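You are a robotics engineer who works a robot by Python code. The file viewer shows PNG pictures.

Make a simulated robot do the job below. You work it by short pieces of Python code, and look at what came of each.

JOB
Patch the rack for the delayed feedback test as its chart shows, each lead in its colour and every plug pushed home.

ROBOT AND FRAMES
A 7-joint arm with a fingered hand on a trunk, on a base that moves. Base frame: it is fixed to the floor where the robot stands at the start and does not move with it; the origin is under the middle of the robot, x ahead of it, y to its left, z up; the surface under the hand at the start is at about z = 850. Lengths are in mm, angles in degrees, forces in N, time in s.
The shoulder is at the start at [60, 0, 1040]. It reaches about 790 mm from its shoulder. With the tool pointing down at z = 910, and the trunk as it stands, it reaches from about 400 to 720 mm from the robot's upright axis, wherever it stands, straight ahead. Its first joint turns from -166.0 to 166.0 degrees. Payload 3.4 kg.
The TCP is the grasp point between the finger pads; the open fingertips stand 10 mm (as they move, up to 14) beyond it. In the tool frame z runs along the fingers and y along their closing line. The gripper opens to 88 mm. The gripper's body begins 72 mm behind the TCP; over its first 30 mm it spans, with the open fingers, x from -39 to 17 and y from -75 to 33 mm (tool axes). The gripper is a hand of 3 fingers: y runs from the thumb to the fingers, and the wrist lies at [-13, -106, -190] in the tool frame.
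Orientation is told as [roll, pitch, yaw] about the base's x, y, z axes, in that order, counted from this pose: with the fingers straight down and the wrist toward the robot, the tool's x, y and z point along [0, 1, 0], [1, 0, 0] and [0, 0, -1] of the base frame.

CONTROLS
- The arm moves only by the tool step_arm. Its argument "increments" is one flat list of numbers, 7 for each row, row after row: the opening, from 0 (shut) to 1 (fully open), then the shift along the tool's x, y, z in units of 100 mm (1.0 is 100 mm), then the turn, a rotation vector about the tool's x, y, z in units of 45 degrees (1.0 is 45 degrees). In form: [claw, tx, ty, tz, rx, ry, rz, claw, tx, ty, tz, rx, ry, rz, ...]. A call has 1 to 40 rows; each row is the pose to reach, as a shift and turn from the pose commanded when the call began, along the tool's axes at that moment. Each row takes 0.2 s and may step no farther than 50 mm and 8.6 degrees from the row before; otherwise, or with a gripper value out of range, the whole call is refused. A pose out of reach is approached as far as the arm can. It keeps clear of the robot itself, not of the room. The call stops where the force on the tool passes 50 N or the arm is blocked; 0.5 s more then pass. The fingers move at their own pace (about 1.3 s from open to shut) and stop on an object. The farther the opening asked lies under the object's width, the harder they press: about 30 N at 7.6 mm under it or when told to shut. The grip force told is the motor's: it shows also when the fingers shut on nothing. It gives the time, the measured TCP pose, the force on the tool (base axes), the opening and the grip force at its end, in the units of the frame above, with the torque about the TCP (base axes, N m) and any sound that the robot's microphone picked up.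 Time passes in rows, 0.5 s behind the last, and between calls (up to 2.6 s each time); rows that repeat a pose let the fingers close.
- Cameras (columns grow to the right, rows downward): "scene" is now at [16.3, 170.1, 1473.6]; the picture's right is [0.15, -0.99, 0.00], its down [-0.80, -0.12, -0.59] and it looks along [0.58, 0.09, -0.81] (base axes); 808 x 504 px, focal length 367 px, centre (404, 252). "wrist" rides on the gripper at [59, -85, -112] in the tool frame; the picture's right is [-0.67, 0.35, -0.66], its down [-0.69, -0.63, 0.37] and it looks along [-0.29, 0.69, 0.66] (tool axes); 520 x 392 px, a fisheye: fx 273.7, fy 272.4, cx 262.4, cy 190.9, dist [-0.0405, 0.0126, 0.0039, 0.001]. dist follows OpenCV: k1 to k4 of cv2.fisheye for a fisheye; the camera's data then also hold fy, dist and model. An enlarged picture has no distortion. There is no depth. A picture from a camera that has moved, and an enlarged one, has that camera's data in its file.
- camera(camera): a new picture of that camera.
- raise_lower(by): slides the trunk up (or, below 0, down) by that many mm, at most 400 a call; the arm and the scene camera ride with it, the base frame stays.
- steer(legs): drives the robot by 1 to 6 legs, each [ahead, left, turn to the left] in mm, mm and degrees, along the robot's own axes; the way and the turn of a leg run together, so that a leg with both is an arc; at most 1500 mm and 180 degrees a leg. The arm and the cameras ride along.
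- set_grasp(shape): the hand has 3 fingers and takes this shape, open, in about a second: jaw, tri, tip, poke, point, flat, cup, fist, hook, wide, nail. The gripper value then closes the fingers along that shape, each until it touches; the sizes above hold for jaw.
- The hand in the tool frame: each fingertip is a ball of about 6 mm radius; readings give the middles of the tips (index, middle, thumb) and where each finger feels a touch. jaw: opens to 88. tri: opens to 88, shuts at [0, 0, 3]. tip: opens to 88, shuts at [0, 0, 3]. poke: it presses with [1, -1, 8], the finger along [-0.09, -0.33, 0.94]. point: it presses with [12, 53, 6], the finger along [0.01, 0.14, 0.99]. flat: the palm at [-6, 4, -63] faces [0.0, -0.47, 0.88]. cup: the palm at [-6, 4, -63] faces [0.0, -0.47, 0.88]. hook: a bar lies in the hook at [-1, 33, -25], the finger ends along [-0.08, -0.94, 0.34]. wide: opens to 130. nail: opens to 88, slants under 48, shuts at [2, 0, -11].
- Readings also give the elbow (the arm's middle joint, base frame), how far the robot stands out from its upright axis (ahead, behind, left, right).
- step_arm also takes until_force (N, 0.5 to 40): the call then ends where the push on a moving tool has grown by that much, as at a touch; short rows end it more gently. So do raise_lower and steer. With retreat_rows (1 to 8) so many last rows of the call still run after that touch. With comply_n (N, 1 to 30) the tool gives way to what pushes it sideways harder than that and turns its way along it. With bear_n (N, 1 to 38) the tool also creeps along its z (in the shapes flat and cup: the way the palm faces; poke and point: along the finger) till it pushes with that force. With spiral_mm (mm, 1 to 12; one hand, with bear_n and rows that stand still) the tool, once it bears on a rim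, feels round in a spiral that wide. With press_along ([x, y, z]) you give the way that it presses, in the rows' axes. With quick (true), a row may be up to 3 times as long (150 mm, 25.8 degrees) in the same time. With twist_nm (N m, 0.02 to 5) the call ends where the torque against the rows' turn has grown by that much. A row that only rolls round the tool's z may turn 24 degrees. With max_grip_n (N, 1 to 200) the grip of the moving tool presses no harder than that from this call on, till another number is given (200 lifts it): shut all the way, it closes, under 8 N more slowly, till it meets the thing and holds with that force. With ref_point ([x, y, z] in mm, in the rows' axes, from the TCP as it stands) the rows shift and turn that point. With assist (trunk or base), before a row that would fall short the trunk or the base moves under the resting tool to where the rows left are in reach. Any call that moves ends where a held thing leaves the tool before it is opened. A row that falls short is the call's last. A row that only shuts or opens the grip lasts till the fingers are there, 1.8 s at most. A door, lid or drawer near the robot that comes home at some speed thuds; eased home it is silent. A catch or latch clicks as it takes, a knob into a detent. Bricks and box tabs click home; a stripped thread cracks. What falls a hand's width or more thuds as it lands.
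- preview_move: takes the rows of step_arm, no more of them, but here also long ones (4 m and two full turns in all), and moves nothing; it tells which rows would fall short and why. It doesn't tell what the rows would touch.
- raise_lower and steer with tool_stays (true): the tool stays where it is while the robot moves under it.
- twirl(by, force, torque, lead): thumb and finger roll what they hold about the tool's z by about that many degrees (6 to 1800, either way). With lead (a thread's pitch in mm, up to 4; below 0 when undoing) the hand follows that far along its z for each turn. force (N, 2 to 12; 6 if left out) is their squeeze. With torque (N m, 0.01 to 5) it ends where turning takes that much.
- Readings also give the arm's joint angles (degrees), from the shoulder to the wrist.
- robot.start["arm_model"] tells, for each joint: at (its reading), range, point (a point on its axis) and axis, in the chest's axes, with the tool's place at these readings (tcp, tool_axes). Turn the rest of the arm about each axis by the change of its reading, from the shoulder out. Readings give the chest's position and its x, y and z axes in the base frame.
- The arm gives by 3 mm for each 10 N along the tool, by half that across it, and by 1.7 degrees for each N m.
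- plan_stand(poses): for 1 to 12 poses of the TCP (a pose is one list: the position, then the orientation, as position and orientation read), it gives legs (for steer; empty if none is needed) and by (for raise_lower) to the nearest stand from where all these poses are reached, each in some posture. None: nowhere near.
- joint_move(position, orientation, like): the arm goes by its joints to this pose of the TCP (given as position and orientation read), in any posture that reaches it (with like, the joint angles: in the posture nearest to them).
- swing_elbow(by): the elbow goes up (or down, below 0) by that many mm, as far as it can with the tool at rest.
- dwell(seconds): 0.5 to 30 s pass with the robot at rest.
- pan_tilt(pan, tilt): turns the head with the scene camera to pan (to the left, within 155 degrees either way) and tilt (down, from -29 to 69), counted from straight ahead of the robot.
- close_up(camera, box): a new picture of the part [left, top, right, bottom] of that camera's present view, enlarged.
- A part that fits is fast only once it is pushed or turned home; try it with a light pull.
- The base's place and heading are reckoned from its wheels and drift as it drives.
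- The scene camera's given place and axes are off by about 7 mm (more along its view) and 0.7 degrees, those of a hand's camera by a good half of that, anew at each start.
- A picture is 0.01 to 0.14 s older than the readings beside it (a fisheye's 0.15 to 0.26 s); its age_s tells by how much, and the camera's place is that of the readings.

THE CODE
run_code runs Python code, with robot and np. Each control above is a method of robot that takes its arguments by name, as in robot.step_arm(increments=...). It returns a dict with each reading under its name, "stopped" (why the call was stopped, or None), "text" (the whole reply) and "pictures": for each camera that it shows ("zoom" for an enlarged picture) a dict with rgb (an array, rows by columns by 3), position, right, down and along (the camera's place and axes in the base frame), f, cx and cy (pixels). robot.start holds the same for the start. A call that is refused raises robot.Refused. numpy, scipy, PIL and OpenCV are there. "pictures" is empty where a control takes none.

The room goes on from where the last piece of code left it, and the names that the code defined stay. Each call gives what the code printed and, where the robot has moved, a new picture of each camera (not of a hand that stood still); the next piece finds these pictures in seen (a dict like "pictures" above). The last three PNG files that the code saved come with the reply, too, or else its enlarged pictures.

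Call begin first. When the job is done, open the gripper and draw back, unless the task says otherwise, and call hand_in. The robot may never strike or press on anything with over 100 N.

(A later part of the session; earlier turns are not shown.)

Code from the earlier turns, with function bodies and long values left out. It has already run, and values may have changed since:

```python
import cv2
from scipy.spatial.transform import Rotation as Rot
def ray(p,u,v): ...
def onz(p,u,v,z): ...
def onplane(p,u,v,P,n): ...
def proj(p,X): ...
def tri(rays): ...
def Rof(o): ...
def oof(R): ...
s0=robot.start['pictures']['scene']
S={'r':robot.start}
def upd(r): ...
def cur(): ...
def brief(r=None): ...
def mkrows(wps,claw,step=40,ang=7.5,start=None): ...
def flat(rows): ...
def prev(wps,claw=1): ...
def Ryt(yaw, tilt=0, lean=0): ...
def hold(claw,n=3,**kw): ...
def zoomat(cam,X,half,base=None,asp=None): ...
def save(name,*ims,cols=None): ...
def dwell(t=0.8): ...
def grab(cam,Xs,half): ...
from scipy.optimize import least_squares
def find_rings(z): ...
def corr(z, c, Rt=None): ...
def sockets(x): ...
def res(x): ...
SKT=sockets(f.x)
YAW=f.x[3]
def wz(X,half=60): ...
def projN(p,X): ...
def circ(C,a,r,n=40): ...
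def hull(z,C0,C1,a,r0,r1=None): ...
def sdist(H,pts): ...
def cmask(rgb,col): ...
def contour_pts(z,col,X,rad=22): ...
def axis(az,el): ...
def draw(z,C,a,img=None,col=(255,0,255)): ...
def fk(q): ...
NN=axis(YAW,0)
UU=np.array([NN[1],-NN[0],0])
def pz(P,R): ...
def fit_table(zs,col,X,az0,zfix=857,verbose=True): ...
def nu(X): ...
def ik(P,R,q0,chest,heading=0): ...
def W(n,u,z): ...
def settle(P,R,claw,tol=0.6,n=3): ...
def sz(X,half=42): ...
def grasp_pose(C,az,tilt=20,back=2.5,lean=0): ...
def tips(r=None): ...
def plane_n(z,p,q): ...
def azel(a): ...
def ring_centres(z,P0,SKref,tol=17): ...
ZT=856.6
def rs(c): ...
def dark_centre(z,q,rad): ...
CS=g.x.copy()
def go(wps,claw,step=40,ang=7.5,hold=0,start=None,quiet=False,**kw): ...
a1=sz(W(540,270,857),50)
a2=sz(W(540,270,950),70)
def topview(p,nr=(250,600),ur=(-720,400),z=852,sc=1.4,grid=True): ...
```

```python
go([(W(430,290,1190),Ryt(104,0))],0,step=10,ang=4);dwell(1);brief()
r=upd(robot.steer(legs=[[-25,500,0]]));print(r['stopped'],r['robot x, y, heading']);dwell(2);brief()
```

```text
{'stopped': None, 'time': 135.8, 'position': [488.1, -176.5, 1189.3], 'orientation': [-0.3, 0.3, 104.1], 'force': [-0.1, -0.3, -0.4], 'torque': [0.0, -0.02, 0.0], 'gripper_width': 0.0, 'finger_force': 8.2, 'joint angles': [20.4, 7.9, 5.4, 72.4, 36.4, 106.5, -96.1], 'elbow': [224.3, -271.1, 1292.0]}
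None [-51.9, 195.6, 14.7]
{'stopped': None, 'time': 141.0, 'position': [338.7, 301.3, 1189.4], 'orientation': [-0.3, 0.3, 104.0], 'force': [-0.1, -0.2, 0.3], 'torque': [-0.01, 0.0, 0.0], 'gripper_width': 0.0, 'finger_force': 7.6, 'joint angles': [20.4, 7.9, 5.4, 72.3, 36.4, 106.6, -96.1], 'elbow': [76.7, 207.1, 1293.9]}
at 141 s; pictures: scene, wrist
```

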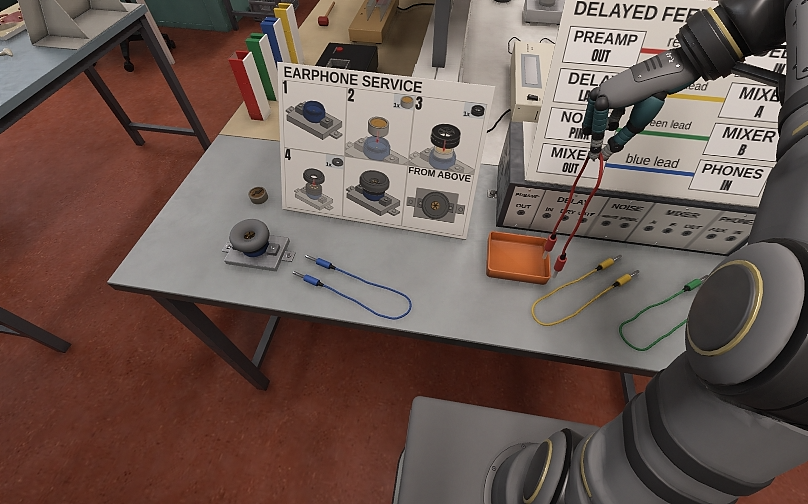

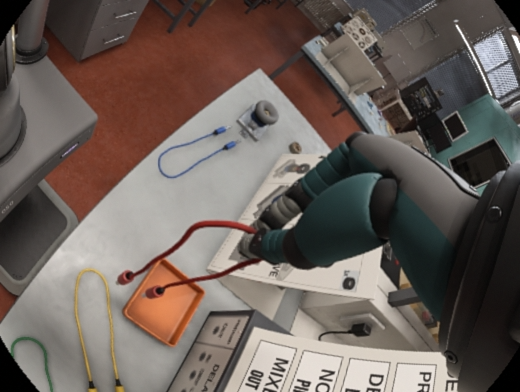

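```python
P,R=cur()
zs=sz(P-[0,0,220],42);zw=wz(P-[0,0,220],50)
zk=sz(SKT['DIN'],42)
rc_=ring_centres(zk,SKT['A'],SKT)
for k,q in rc_.items(): print(k,nu(onplane(zk,*q,SKT['A'],NN))-nu(SKT[k]))
save('a',zs,zw)
```

```text
WHITE [ 0.   -3.87  0.05]
at 144 s; pictures: a.png
```

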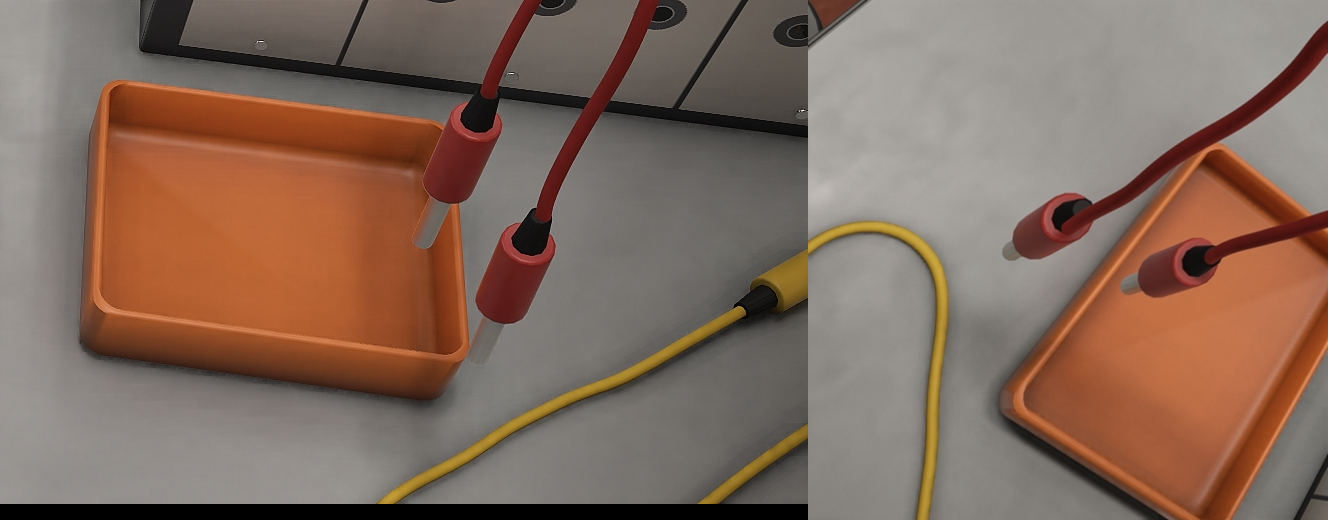

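```python
for a_,b_ in (((422,243),(1127-808,289)),((478,358),(1008-808,254))):
    X,e=tri([ray(zs,*a_),ray(zw,*b_)]);print(nu(X),nu(X-P),e)
print(nu(P))
```

```text
[ 421.53 -200.44  949.43] [  20.04   10.05 -239.97] [1.152148232016797, 1.1521482320167262]
[ 383.27 -187.95  951.7 ] [ -18.22   22.53 -237.7 ] [2.387241040225588, 2.3872410402256135]
[ 401.49 -210.48 1189.4 ]
at 144 s; pictures: none, as the robot has not moved
```

```python
R104=Ryt(104,0)
go([(W(424,-300,1150),R104),(W(424,-325,1100),R104)],0,step=8);dwell(1.5)
wps=[(W(424,-340,1086),R104)]+[(W(424,-318-236*np.sin(t),852+232*np.cos(t)),R104) for t in np.radians([15,30,45])]
go(wps,0,step=6);dwell(0.5)
save('a',sz(W(424,-400,900),60))
```

```text
at 160 s; pictures: scene, wrist, a.png
```

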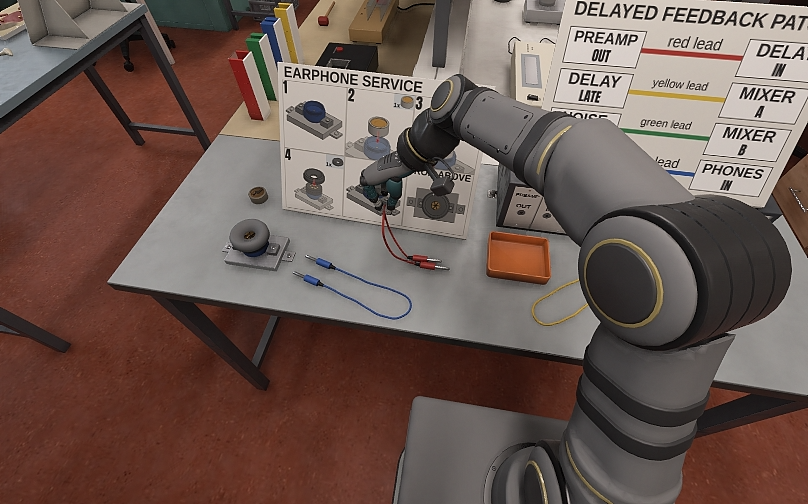

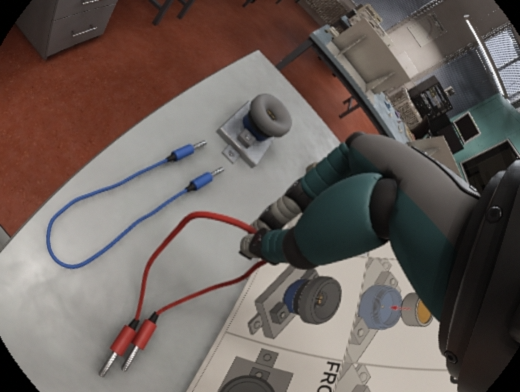

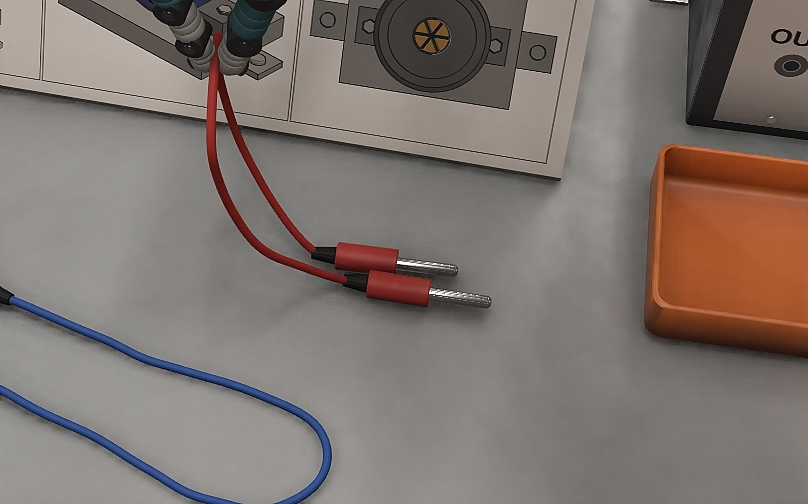

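```python
go([(W(428,-530,970),R104),(W(432,-565,915),R104),(W(435,-580,868),R104)],0,step=5);dwell(1)
save('a',sz(W(424,-470,870),60))
```

```text
at 169 s; pictures: scene, wrist, a.png
```

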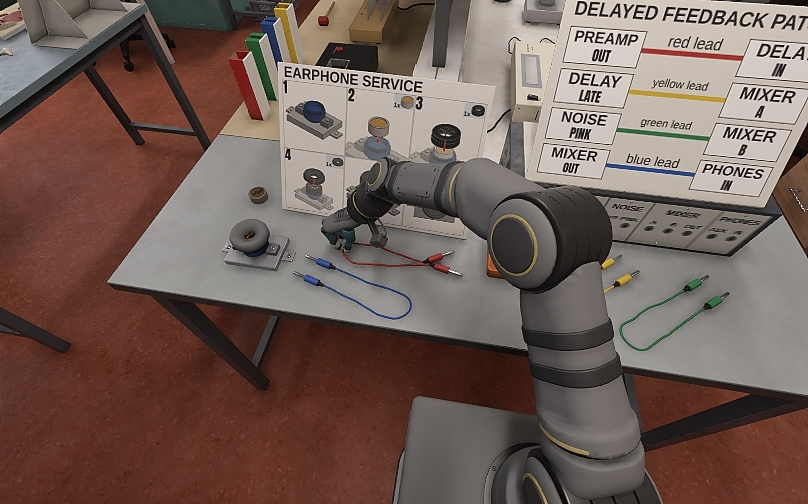

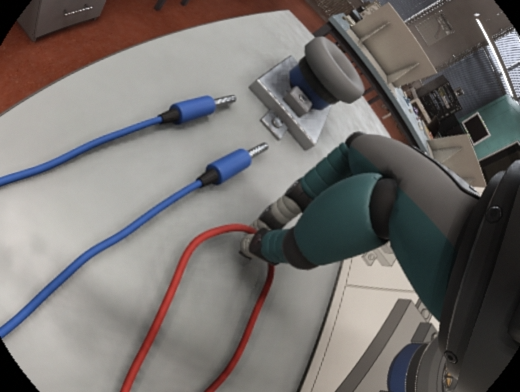

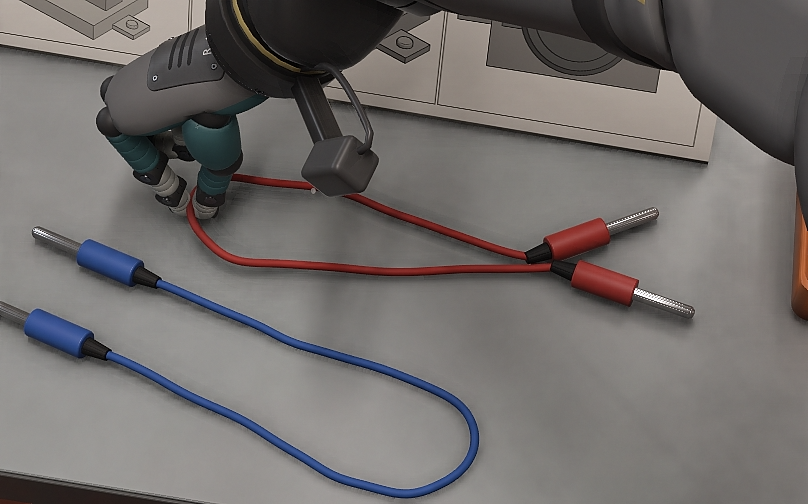

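```python
go([(W(435,-574,863),R104)],0,step=3)
hold(0.12,3);hold(0.25,3);dwell(0.5)
P,R=cur();go([(P+[0,0,30],R)],0.25,step=6);
go([(W(430,-480,960),Ryt(80,0)),(W(430,-330,940),Ryt(20,0))],0.3,step=25);dwell(0.8);brief()
zw=wz(W(430,-350,857),75)
save('a',zw,sz(W(424,-420,870),50))
```

```text
{'stopped': None, 'time': 178.3, 'position': [339.3, 424.3, 939.1], 'orientation': [0.5, 0.0, 20.2], 'force': [-0.5, -0.1, -0.3], 'torque': [0.03, 0.0, 0.03], 'gripper_width': 27.1, 'finger_force': 0.0, 'joint angles': [-13.3, -1.2, 6.6, 131.2, -30.1, 15.7, 41.0], 'elbow': [31.6, 228.8, 1300.9]}
at 178 s; pictures: scene, wrist, a.png
```

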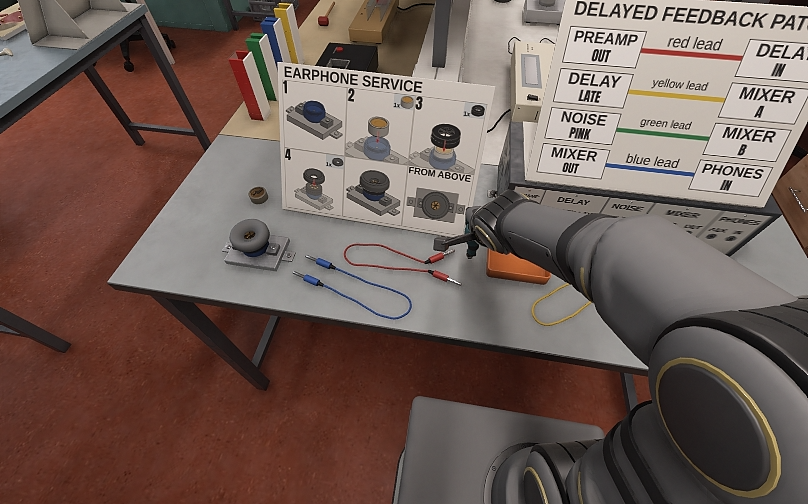

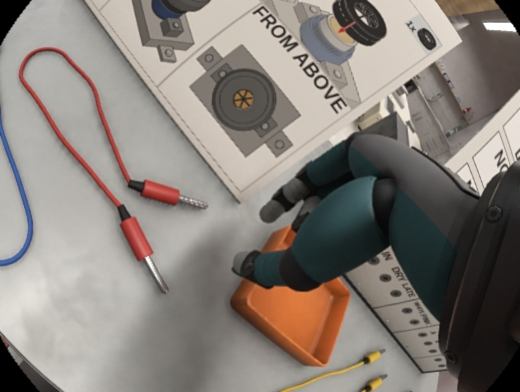

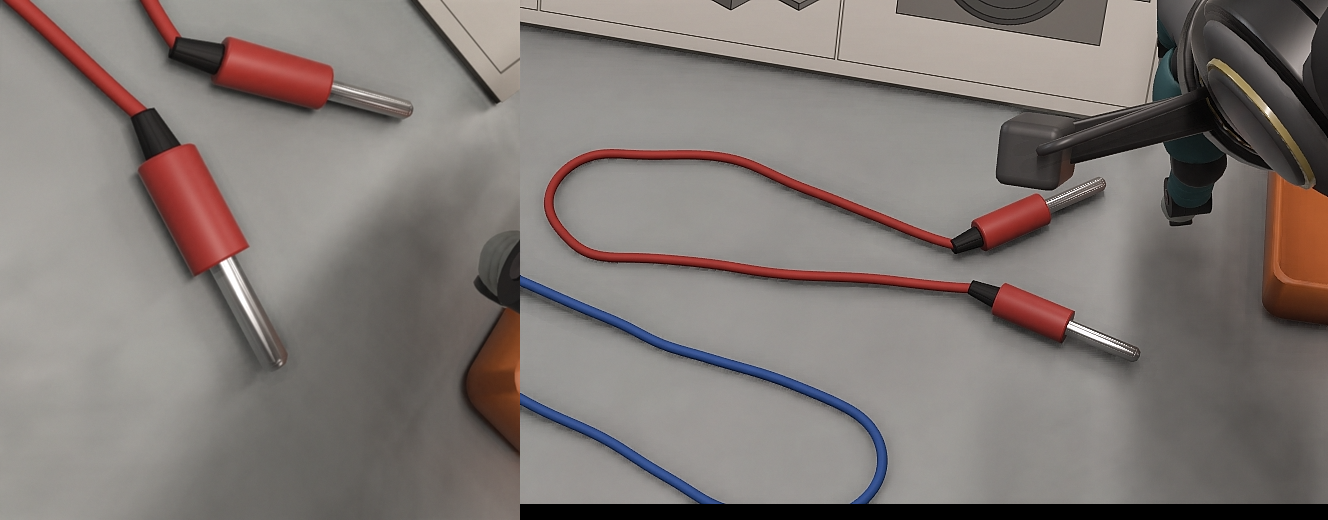

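```python
C1,a1=fit_table(zw,'red',onz(zw,275,73,ZT),-35,zfix=ZT);C2,a2=fit_table(zw,'red',onz(zw,195,208,ZT),-95,zfix=ZT)
print(nu(C1),nu(C2))
upd(robot.set_grasp(shape='nail'));hold(0.3,4);tips()
G=np.array([1.5,0,-10.5])
Pg,Rg=grasp_pose(C1,a1,tilt=20,back=4)
go([(Pg+[0,0,40],Rg)],0.3,step=20);print(settle(Pg+[0,0,40],Rg,0.3));brief()
zw=wz(C1,55);C1,a1=fit_table(zw,'red',C1,a1,zfix=ZT)
save('a',draw(zw,C1,axis(a1,0)),sz(C1))
```

```text
red [347.16 485.9  856.6 ] az -39.2 res 1.10
red [308.52 462.17 856.6 ] az -93.1 res 0.69
[ 454.33 -387.56  856.6 ] [ 411.1  -373.88  856.6 ]
{'position': [339.3, 424.3, 939.1], 'force': [-0.4, -0.3, 0.6], 'torque': [-0.02, -0.04, 0.01], 'gripper_width': 26.2, 'finger_force': 0.1, 'fingertips': [[1.3, 18.7, -9.8], [-6.9, -3.2, -39.0], [1.4, -18.5, -12.0]], 'touch': None}
[ 0.27 -1.47 -0.05]
{'stopped': None, 'time': 186.5, 'position': [348.2, 483.8, 887.2], 'orientation': [-19.8, 0.0, 50.7], 'force': [-1.6, -0.3, 0.4], 'torque': [0.0, 0.04, -0.03], 'gripper_width': 26.3, 'finger_force': 0.0, 'joint angles': [-25.6, 14.0, 3.8, 125.4, -87.4, 11.9, 69.0], 'elbow': [79.1, 275.8, 1287.1]}
red [349.66 485.29 856.6 ] az -38.8 res 0.61
at 186 s; pictures: scene, wrist, a.png
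```

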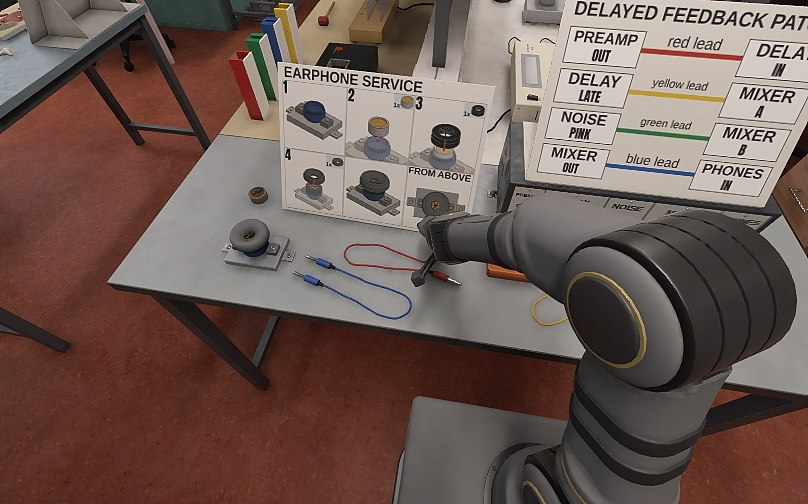

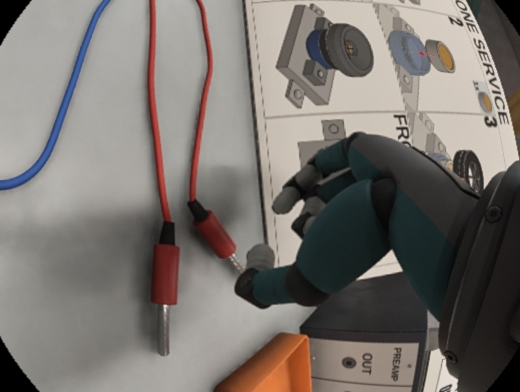

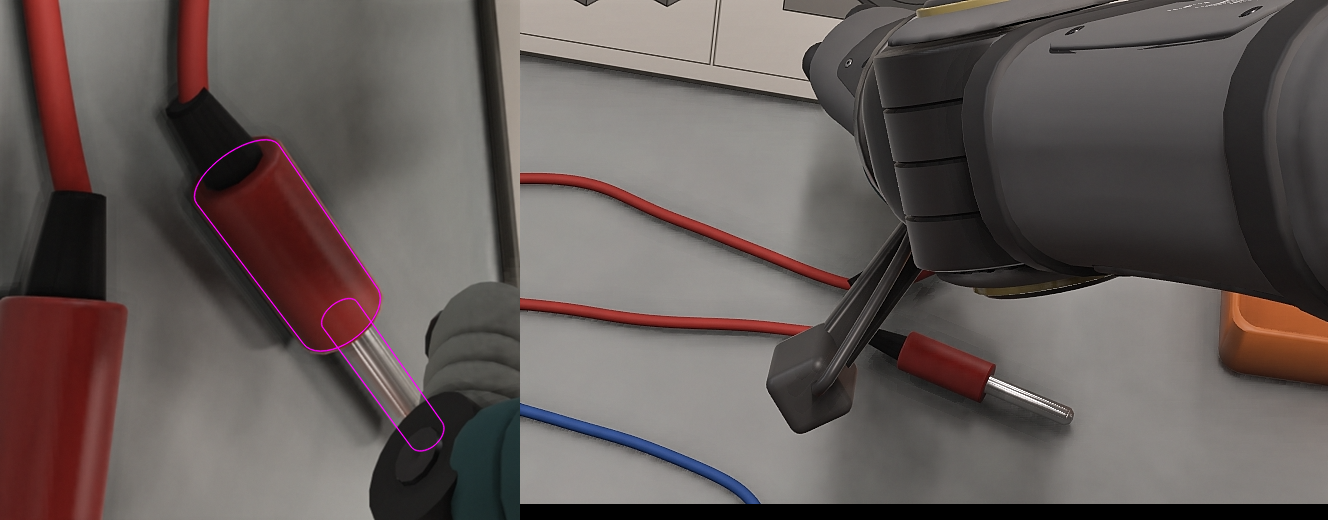

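```python
P,R=cur();go([(P+[0,0,25],R)],0.3)
upd(robot.set_grasp(shape='tip'));hold(0.27,5);tips()
G=np.array([0,0,3.0])
Pg,Rg=grasp_pose(C1,a1,tilt=20,back=4)
go([(Pg+[0,0,45],Rg)],0.27,step=20);dwell(1.5);brief()
zw=wz(C1,55);C1,a1=fit_table(zw,'red',C1,a1,zfix=ZT)
Pg,Rg=grasp_pose(C1,a1,tilt=20,back=4)
go([(Pg+[0,0,18],Rg)],0.27,step=10);dwell(1.5);print(cur()[0]-Pg);brief()
zw=wz(C1,55)
save('a',draw(zw,C1,axis(a1,0)))
```

```text
{'position': [349.3, 487.1, 913.2], 'force': [0.3, 0.3, -0.4], 'torque': [0.0, -0.02, 0.02], 'gripper_width': 24.7, 'finger_force': 0.0, 'fingertips': [[0.1, 18.2, 3.3], [-8.0, -2.6, -39.9], [0.1, -19.1, 3.5]], 'touch': None}
{'stopped': None, 'time': 192.6, 'position': [344.4, 489.2, 904.3], 'orientation': [-19.8, 0.0, 51.2], 'force': [-0.1, -0.7, 0.9], 'torque': [-0.01, 0.01, -0.01], 'gripper_width': 24.7, 'finger_force': 0.1, 'joint angles': [-24.3, 11.6, 5.9, 124.8, -73.9, 12.8, 55.1], 'elbow': [70.9, 266.2, 1287.6]}
red [348.08 486.24 856.6 ] az -38.6 res 0.46
[-0.56 -1.48 18.68]
{'stopped': None, 'time': 195.2, 'position': [343.6, 487.9, 878.1], 'orientation': [-20.1, -0.2, 51.7], 'force': [-0.3, 1.2, 0.6], 'torque': [0.0, -0.01, 0.0], 'gripper_width': 24.7, 'finger_force': 0.1, 'joint angles': [-27.9, 15.4, 2.3, 126.3, -99.5, 11.9, 81.2], 'elbow': [81.0, 281.8, 1281.2]}
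at 195 s; pictures: scene, wrist, a.png
```

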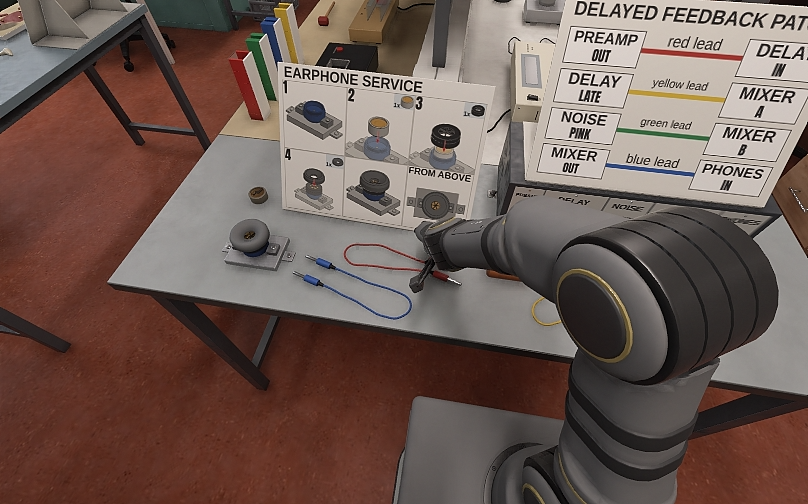

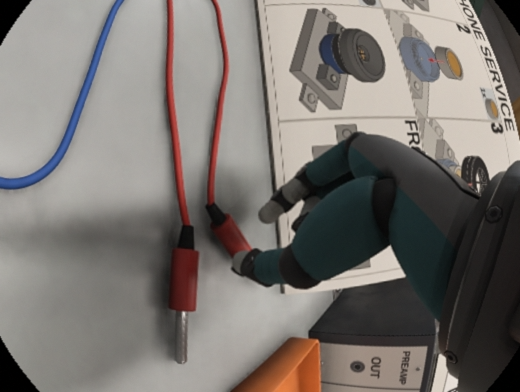

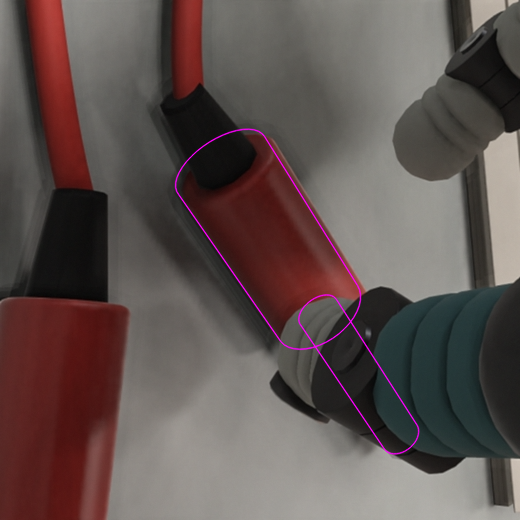

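```python
r=go([(Pg+[0,0,-3],Rg)],0.27,step=2,until_force=2.5);tips();print(Pg)
P,R=cur()
hold(0.0,6,max_grip_n=8);tips()
P,R=cur();i0=wz(P+R@[-12,0,8],62)
go([(P+[0,0,15],R)],0,step=5);dwell(0.6);tips()
P,R=cur();i1=wz(P+R@[-12,0,8],62)
dwell(8);tips();i2=wz(P+R@[-12,0,8],62)
save('a',i0,i1,i2)
```

```text
STOPPED stopped in row 11: the force on the tool changed by as much as was asked; the commanded pose now lies on the r
{'position': [345.3, 488.5, 861.1], 'force': [0.3, 0.3, 0.5], 'torque': [-0.03, 0.02, -0.01], 'gripper_width': 25.3, 'finger_force': 0.1, 'fingertips': [[0.1, 18.2, 3.3], [-8.0, -2.6, -39.9], [0.1, -19.1, 3.5]], 'touch': [None, None, [2.8, -21.7, 10.1]]}
[344.16 489.38 859.42]
{'position': [345.3, 488.8, 861.4], 'force': [0.8, 0.7, 0.3], 'torque': [-0.02, 0.0, 0.02], 'gripper_width': 9.1, 'finger_force': 3.6, 'fingertips': [[1.0, 11.3, 3.3], [-7.8, -3.0, -44.9], [-0.6, -11.5, 2.1]], 'touch': [[1.7, 8.1, 3.2], None, [-0.2, -7.1, 3.8]]}
{'position': [342.3, 487.5, 875.2], 'force': [-0.1, 0.1, -1.3], 'torque': [0.03, 0.0, 0.0], 'gripper_width': 8.3, 'finger_force': 3.7, 'fingertips': [[1.0, 11.3, 3.3], [-7.8, -3.0, -44.9], [0.3, -10.9, 3.2]], 'touch': [[-0.4, 7.7, 3.4], None, [0.0, -7.6, 3.5]]}
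{'position': [342.3, 487.5, 875.2], 'force': [0.1, -0.3, 0.5], 'torque': [0.01, 0.01, 0.0], 'gripper_width': 9.5, 'finger_force': 3.5, 'fingertips': [[1.0, 11.3, 3.3], [-7.8, -3.0, -44.9], [1.6, -12.2, 1.7]], 'touch': [[1.2, 6.8, 2.6], None, [0.9, -7.1, 3.2]]}
at 210 s; pictures: scene, wrist, a.png
```

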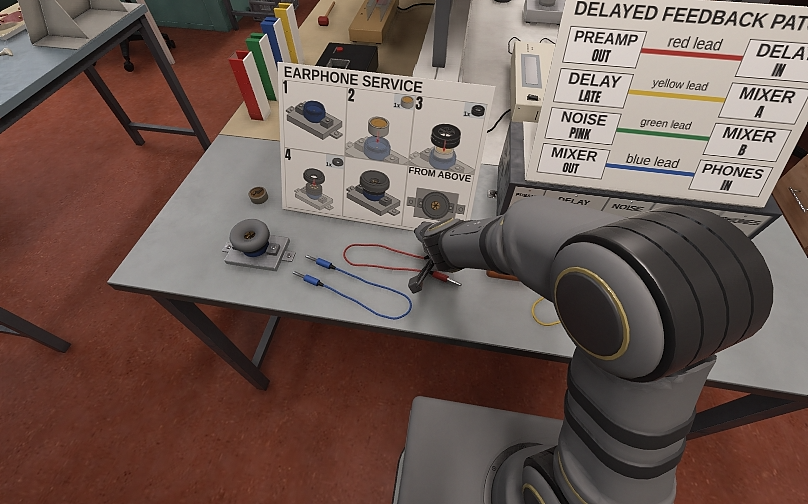

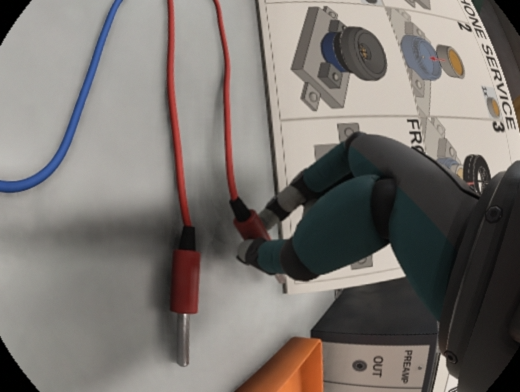

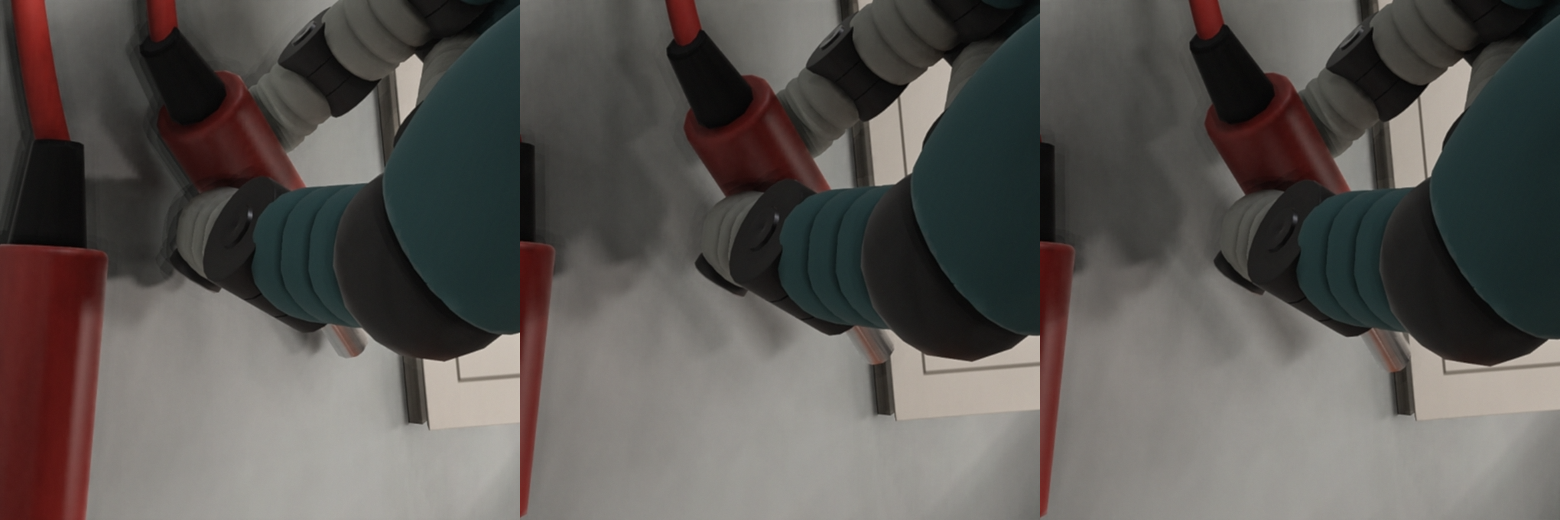

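```python
r=hold(0.0,6,max_grip_n=14);print(r['text'])
P,R=cur();i0=wz(P+R@[-12,0,8],62)
dwell(6);tips();i1=wz(P+R@[-12,0,8],62)
save('a',i2,i0,i1)
```

```text
time: 211.1
position: [342.3, 487.4, 875.2]
orientation: [-20.1, -0.2, 51.2]
force: [1.0, -0.9, -0.3]
mean force: [-0.13, -0.13, -0.4]
torque: [0.02, 0.01, -0.01]
gripper_width: 9.4
finger_force: 6.0
shape: tip
fingertips: [[-0.4, 10.5, 2.7], [-7.8, -2.1, -48.9], [-0.2, -11.0, 2.4]]
touch: [[0.5, 6.8, 3.0], -, [0.7, -6.8, 2.8]]
joint angles: [-27.8, 15.8, 2.6, 126.2, -100.2, 12.5, 82.3]
elbow: [82.3, 284.8, 1279.9]
joints allow a turn about the tool's z of: [200.0, 0.0]
trunk travel left (down, up): [-513.0, 77.0]
robot x, y, heading: [-51.8, 195.5, 14.7]
stands out: [483.0, 269.0, 278.0, 275.0]
chest position: [-51.6, 197.6, 1039.3]
chest axes: [[0.9688, 0.248, 0.0004], [-0.248, 0.9688, -0.0008], [-0.0006, 0.0007, 1.0]]
head pan, tilt: [8.9, 54.1]
{'position': [342.3, 487.5, 875.2], 'force': [0.1, -0.9, -1.3], 'torque': [0.04, 0.02, 0.02], 'gripper_width': 9.6, 'finger_force': 6.2, 'fingertips': [[-0.4, 10.5, 2.7], [-7.8, -2.1, -48.9], [-0.2, -11.0, 2.4]], 'touch': [[0.1, 7.5, 3.0], None, [-0.4, -6.6, 2.2]]}
at 217 s; pictures: scene, wrist, a.png
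```

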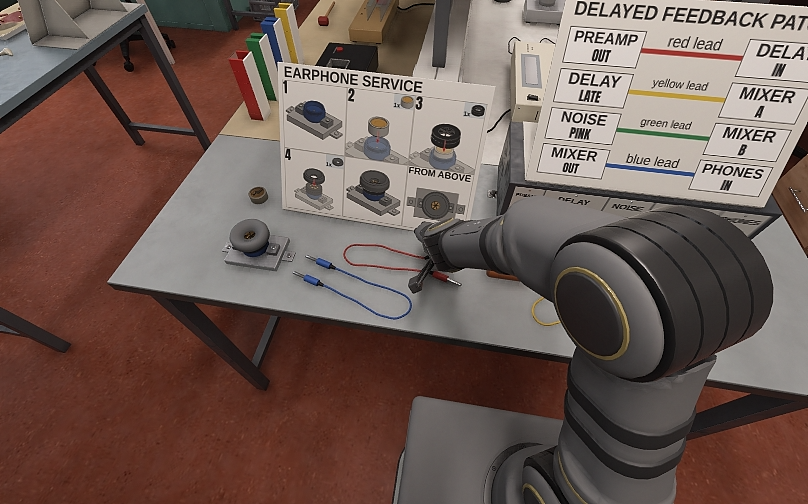

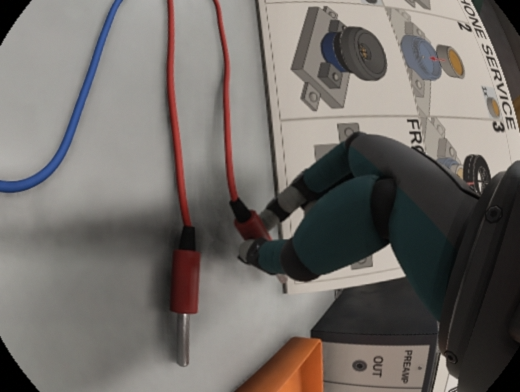

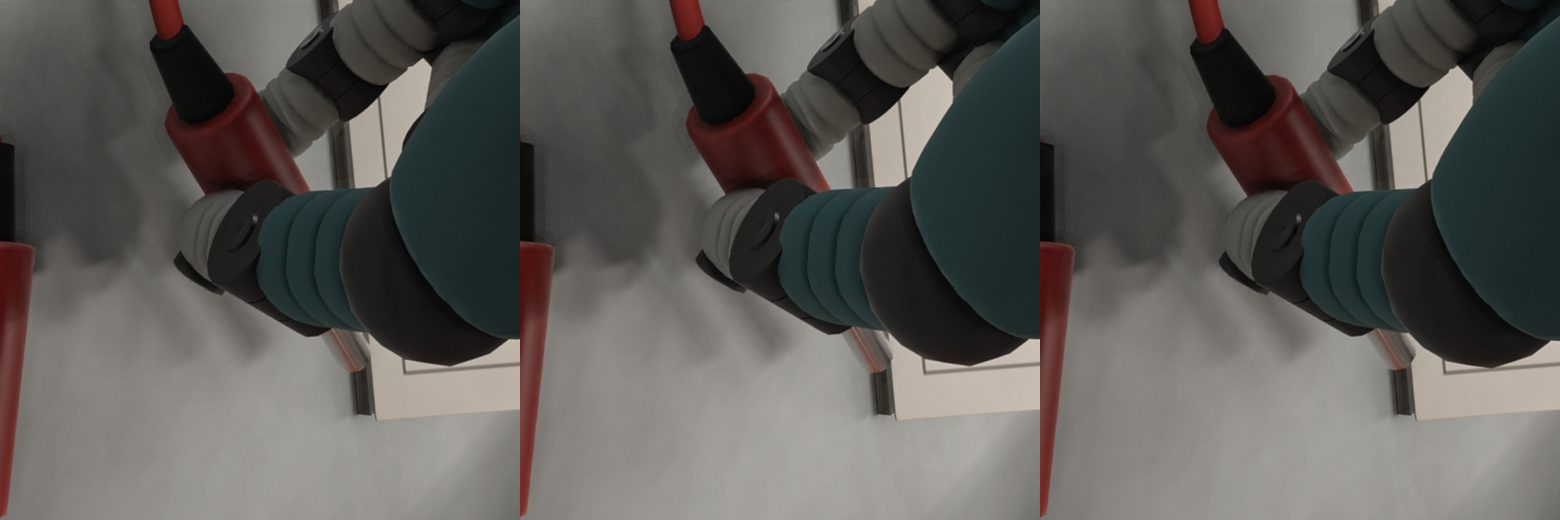

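```python
P,R=cur()
Rin=Ryt(YAW+90,20)
path=[(P+[0,0,60],R),(W(465,-310,950),Ryt(62,20)),(W(475,-250,945),Ryt(85,20)),(W(480,-228,925),Rin)]
prev(path,0)
q=np.array(S['r']['joint angles']);ch=np.array(S['r']['chest position']);Pp,Rp=P,R
for Pw,Rw in path:
    for t in (0.33,0.67,1):
        Ri=Rp@Rot.from_rotvec(Rot.from_matrix(Rp.T@Rw).as_rotvec()*t).as_matrix()
        q,e=ik(Pp+(Pw-Pp)*t,Ri,q,ch,14.4);print(q.round(0),round(e,1))
    Pp,Rp=Pw,Rw
```

```text
every row is in reach
fingertips at the last pose, as now bent (base frame): [[411.0, 348.0, 922.0], [404.0, 334.0, 974.0], [416.0, 327.0, 923.0]]
[-26.  12.   5. 126. -84.  13.  66.] 0.0
[-22.   9.   9. 126. -69.  14.  50.] 0.0
[-19.   6.  12. 125. -56.  16.  37.] 0.0
[-10.   4.  15. 127. -38.  11.  12.] 0.0
[  3.   2.  21. 128.   3.   9. -35.] 0.0
[  9.   1.  20. 128.  35.  13. -74.] 0.0
[  14.    2.   19.  127.   52.   21. -102.] 0.0
[  18.    5.   17.  124.   56.   29. -116.] 0.0
[  21.    8.   15.  120.   54.   38. -125.] 0.0
[  23.   11.   15.  118.   53.   43. -130.] 0.0
[  24.   15.   14.  114.   51.   48. -135.] 0.0
[  25.   19.   14.  111.   48.   52. -140.] 0.0
at 217 s; pictures: scene, wrist
```

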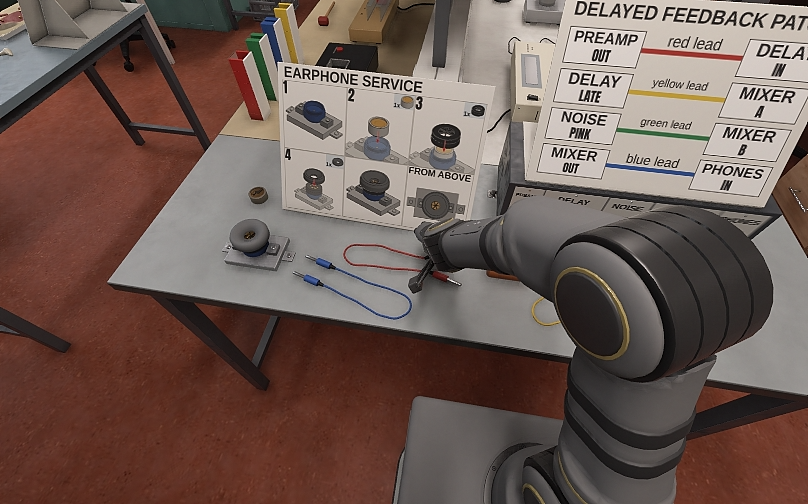

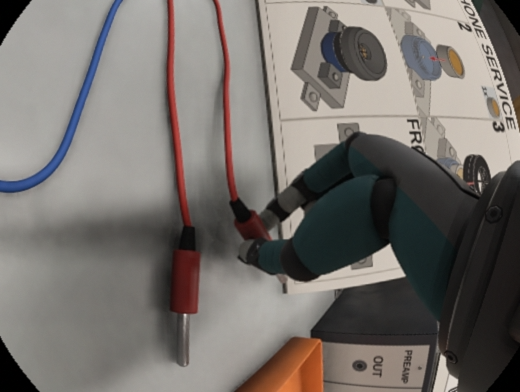

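```python
r=go(path,0,step=8,ang=3);dwell(1);brief();tips()
P,R=cur()
zw=wz(P+R@[-25,0,12],65);zs=sz(P+NN*35,35)
save('a',zw,zs)
```

```text
{'stopped': None, 'time': 225.4, 'position': [414.5, 338.7, 925.0], 'orientation': [-20.1, 0.4, 103.8], 'force': [1.2, 0.1, 0.1], 'torque': [-0.01, 0.0, -0.01], 'gripper_width': 9.5, 'finger_force': 6.7, 'joint angles': [33.5, 20.3, 23.9, 109.7, 43.4, 49.8, -136.2], 'elbow': [123.8, 182.5, 1274.5]}
{'position': [414.5, 338.7, 925.0], 'force': [1.2, 0.1, 0.1], 'torque': [-0.01, 0.0, -0.01], 'gripper_width': 9.5, 'finger_force': 6.7, 'fingertips': [[-0.4, 10.5, 2.7], [-7.8, -2.1, -48.9], [-0.2, -11.0, 2.4]], 'touch': [[0.6, 7.3, 3.7], None, [0.8, -6.9, 2.6]]}
at 225 s; pictures: scene, wrist, a.png
```

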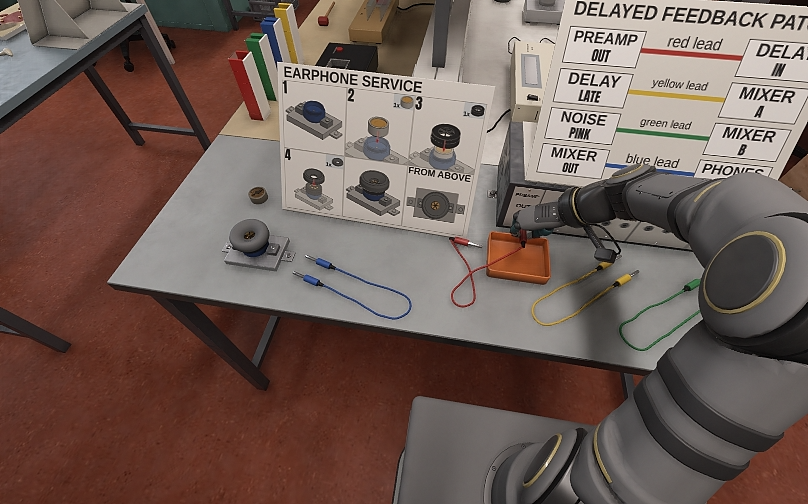

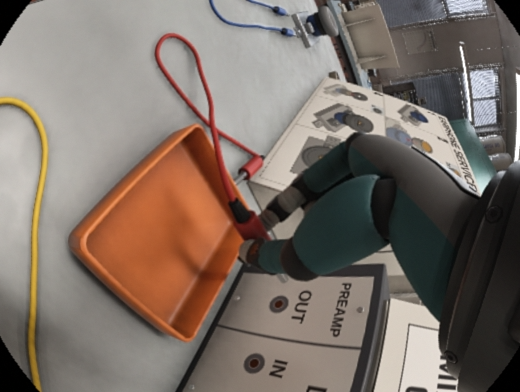

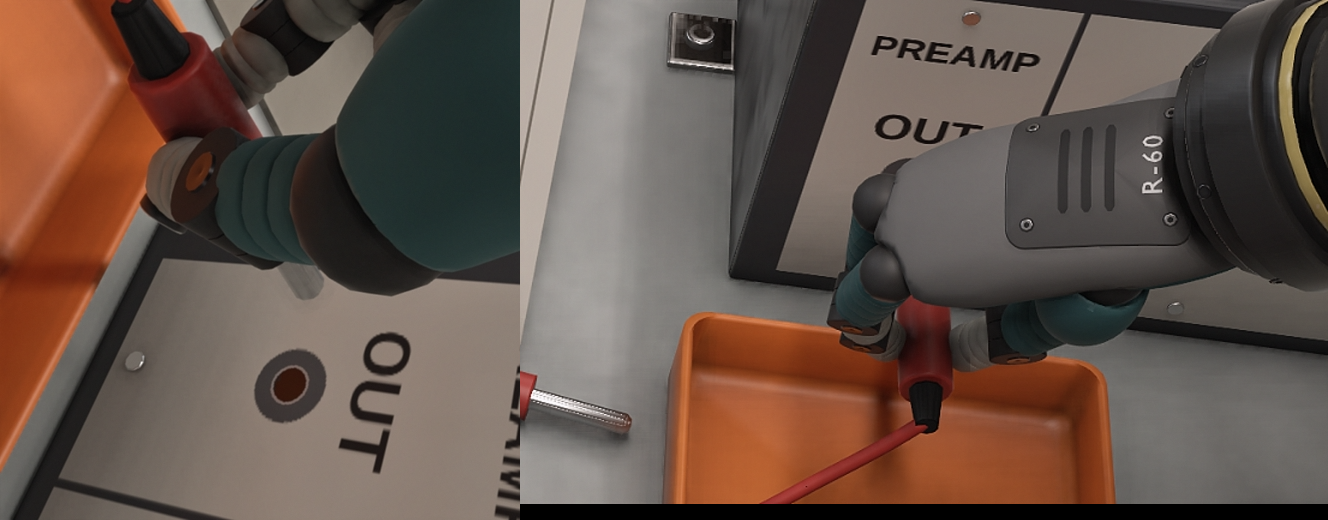

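```python
def rotabout(P,R,X,a,deg):
    Q=Rot.from_rotvec(np.array(a)*np.radians(deg)).as_matrix();return X+Q@(P-X),Q@R
P,R=cur()
P2,R2=rotabout(P,R,P+R@[0,0,4],NN,22)
P2=P2+NN*10+[0,0,-10]
go([(P2,R2)],0,step=5,ang=3);dwell(1);brief()
def up(z,k=1.5):
    o=dict(z);o['rgb']=cv2.resize(z['rgb'],None,fx=k,fy=k,interpolation=cv2.INTER_CUBIC)
    o['f']=z['f']*k;o['cx']=(z['cx']+.5)*k-.5;o['cy']=(z['cy']+.5)*k-.5;return o
def pair(X=None):
    P,R=cur()
    zw=up(wz(P+R@[-22,0,10],68));zs=up(sz(P+NN*22 if X is None else X,32))
    return zw,zs
zw,zs=pair()
save('a',zw);save('b',zs)
```

```text
{'stopped': None, 'time': 228.9, 'position': [424.6, 338.7, 914.3], 'orientation': [-19.7, -21.8, 103.7], 'force': [0.0, -0.2, -0.2], 'torque': [-0.02, 0.02, 0.0], 'gripper_width': 9.0, 'finger_force': 6.4, 'joint angles': [42.8, 34.6, 26.2, 103.8, 55.7, 62.5, -148.1], 'elbow': [167.1, 141.2, 1241.1]}
at 229 s; pictures: scene, wrist, a.png, b.png
```

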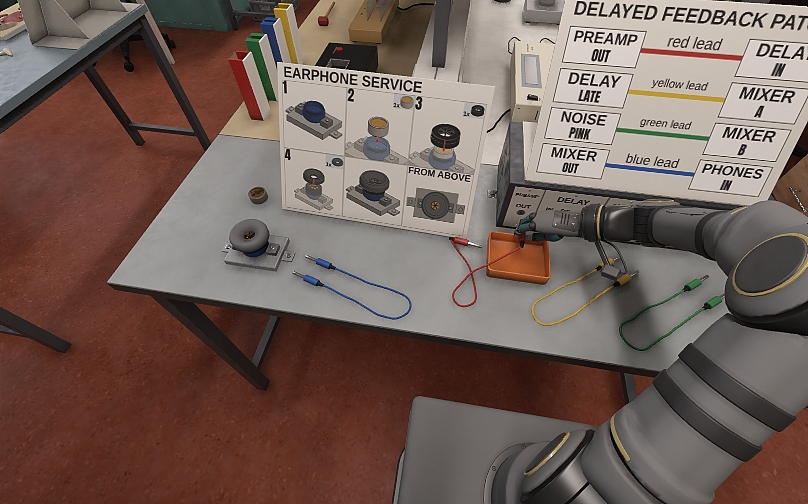

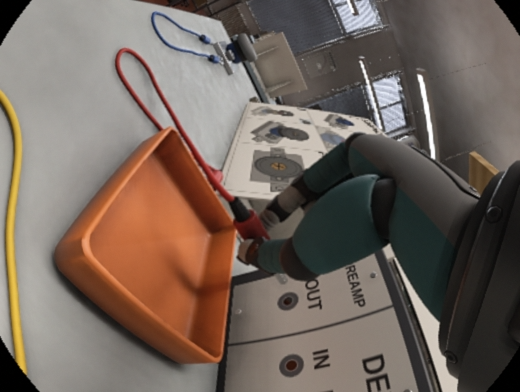

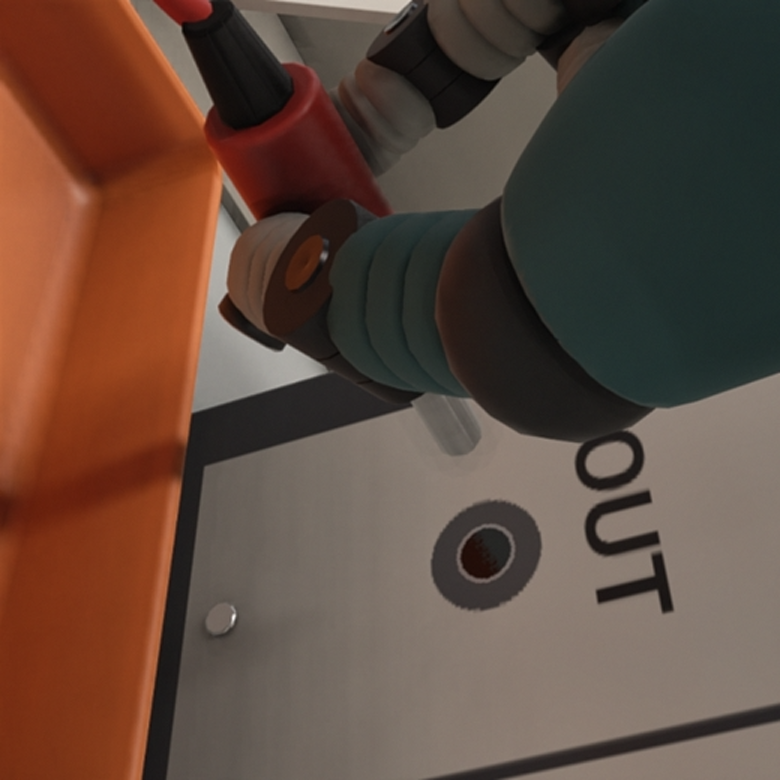

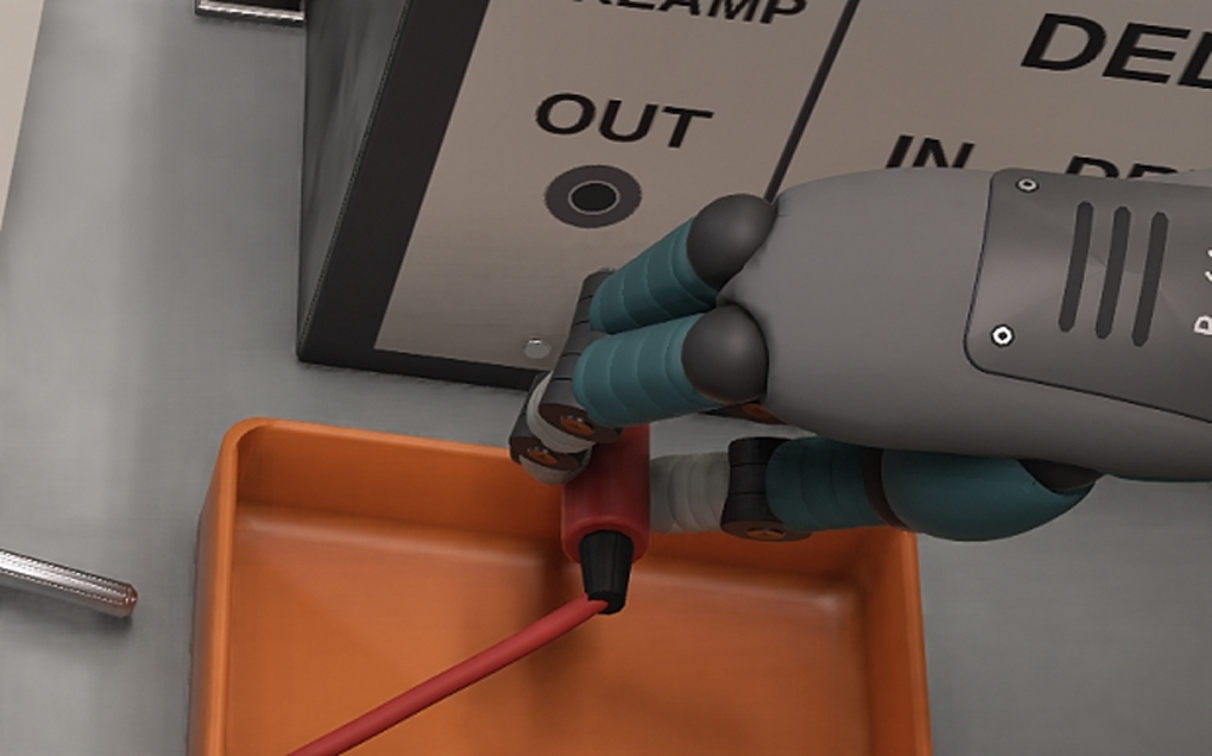

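```python
def mask_pts(z,col):
    m=cmask(z['rgb'],col);cs,_=cv2.findContours(m,cv2.RETR_LIST,cv2.CHAIN_APPROX_NONE)
    cs=[c for c in cs if len(c)>60]
    if not cs: return np.zeros((0,2))
    p=np.vstack([c[:,0,:] for c in cs]).astype(float);H,W_=m.shape
    return p[(p[:,0]>1)&(p[:,1]>1)&(p[:,0]<W_-2)&(p[:,1]<H-2)]
def draw2(z,C,a,pts=None,extra=()):
    img=z['rgb'].copy()
    Hs=[hull(z,C-a*15,C+a*15,a,7),hull(z,C+a*15,C+a*43.5,a,3.15),hull(z,C-a*27,C-a*15,a,2.8,4.3)]
    for H in Hs: cv2.polylines(img,[(H*16).astype(np.int32)],True,(0,255,255),1,cv2.LINE_AA,4)
    if pts is not None:
        for p in pts[::3]: cv2.circle(img,tuple(p.astype(int)),1,(255,255,0),-1)
    for X in extra: cv2.drawMarker(img,tuple(proj(z,X).round().astype(int)),(255,0,255),cv2.MARKER_CROSS,12,1)
    return img
def fit_hand(zl,col,axpts,edges=(),x0=None,prior=True,show=True):
    # axpts: (image index,(u,v),s) ; edges: (image index,(u,v),radius)
    P,R=cur()
    def un(x):
        a=np.array([-np.cos(np.radians(x[3]))*np.cos(np.radians(x[4])),np.sin(np.radians(x[4])),np.sin(np.radians(x[3]))*np.cos(np.radians(x[4]))])
        return P+R@x[:3],R@a,a
    def rs(x,cp):
        C,a,at=un(x);out=[]
        for i,q,s in axpts:
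            o,d=ray(zl[i],*q);out+=list(np.cross(C+a*s-o,d)/0.35)
        for i,q,r_ in edges:
            o,d=ray(zl[i],*q);n=np.cross(a,d);n/=np.linalg.norm(n);out.append((abs((C-o)@n)-r_)/0.25)
        for z,p in zip(zl,cp):
            if len(p):
                sc=z['f']/np.linalg.norm(C-z['position'])
                d=sdist(hull(z,C-a*15,C+a*15,a,6.9),p)/sc/0.15
                out+=list(np.sign(d)*np.sqrt(np.log1p(d*d))*np.sqrt(8/len(p)))
        if prior:
            t=-x[0]/at[0];m=x[:3]+at*t;out+=[m[1]/1.2,(m[2]-3.5)/2,x[4]/4]
        return np.array(out)
    x=np.array([-3,0,5,20,0.]) if x0 is None else x0
    cp=[np.zeros((0,2))]*len(zl)
    x=least_squares(rs,x,args=(cp,)).x
    mp=[mask_pts(z,col) for z in zl]
    for tol in (1.2,0.7,0.5):
        C,a,_=un(x);cp=[]
        for z,p in zip(zl,mp):
            sc=z['f']/np.linalg.norm(C-z['position'])
            cp.append(p[np.abs(sdist(hull(z,C-a*15,C+a*15,a,6.9),p))<tol*sc] if len(p) else p)
        g=least_squares(rs,x,args=(cp,),diff_step=None,x_scale=[1,1,1,2,2]);x=g.x
    C,a,at=un(x)
    print('inhand',x,'world az/el',np.round(azel(a),1),'cost %.1f'%g.cost,'tip',nu(C+a*45))
    S['ih']=(x[:3].copy(),at.copy());S['x']=x;S['cp']=cp
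    return C,a
def sock(zl,qs):
    X,e=tri([ray(z,*q) for z,q in zip(zl,qs)]);print('socket',nu(X),np.round(e,2));return X
X=sock([zw,zs],[(486,553),(593,197)]);print(nu(SKT['PRE']))
C,a=fit_hand([zw,zs],'red',[(0,(457,433),42),(0,(208,17),-27),(1,(606,600),-27)],[(1,(561,520),7),(1,(649,520),7),(1,(649,440),7)])
print('tip-socket',nu(C+a*45-X))
save('a',draw2(zw,C,a,S['cp'][0],[X]),draw2(zs,C,a,S['cp'][1],[X])[:,300:900])
```

```text
socket [ 562.7  -227.79  908.48] [0.39 0.39]
[ 562.   -226.41  908.76]
inhand [-0.28  1.51  0.37 19.84 -0.37] world az/el [13.4 -0.3] cost 16.1 tip [ 539.28 -227.05  914.42]
tip-socket [-23.42   0.75   5.94]
at 229 s; pictures: a.png
```

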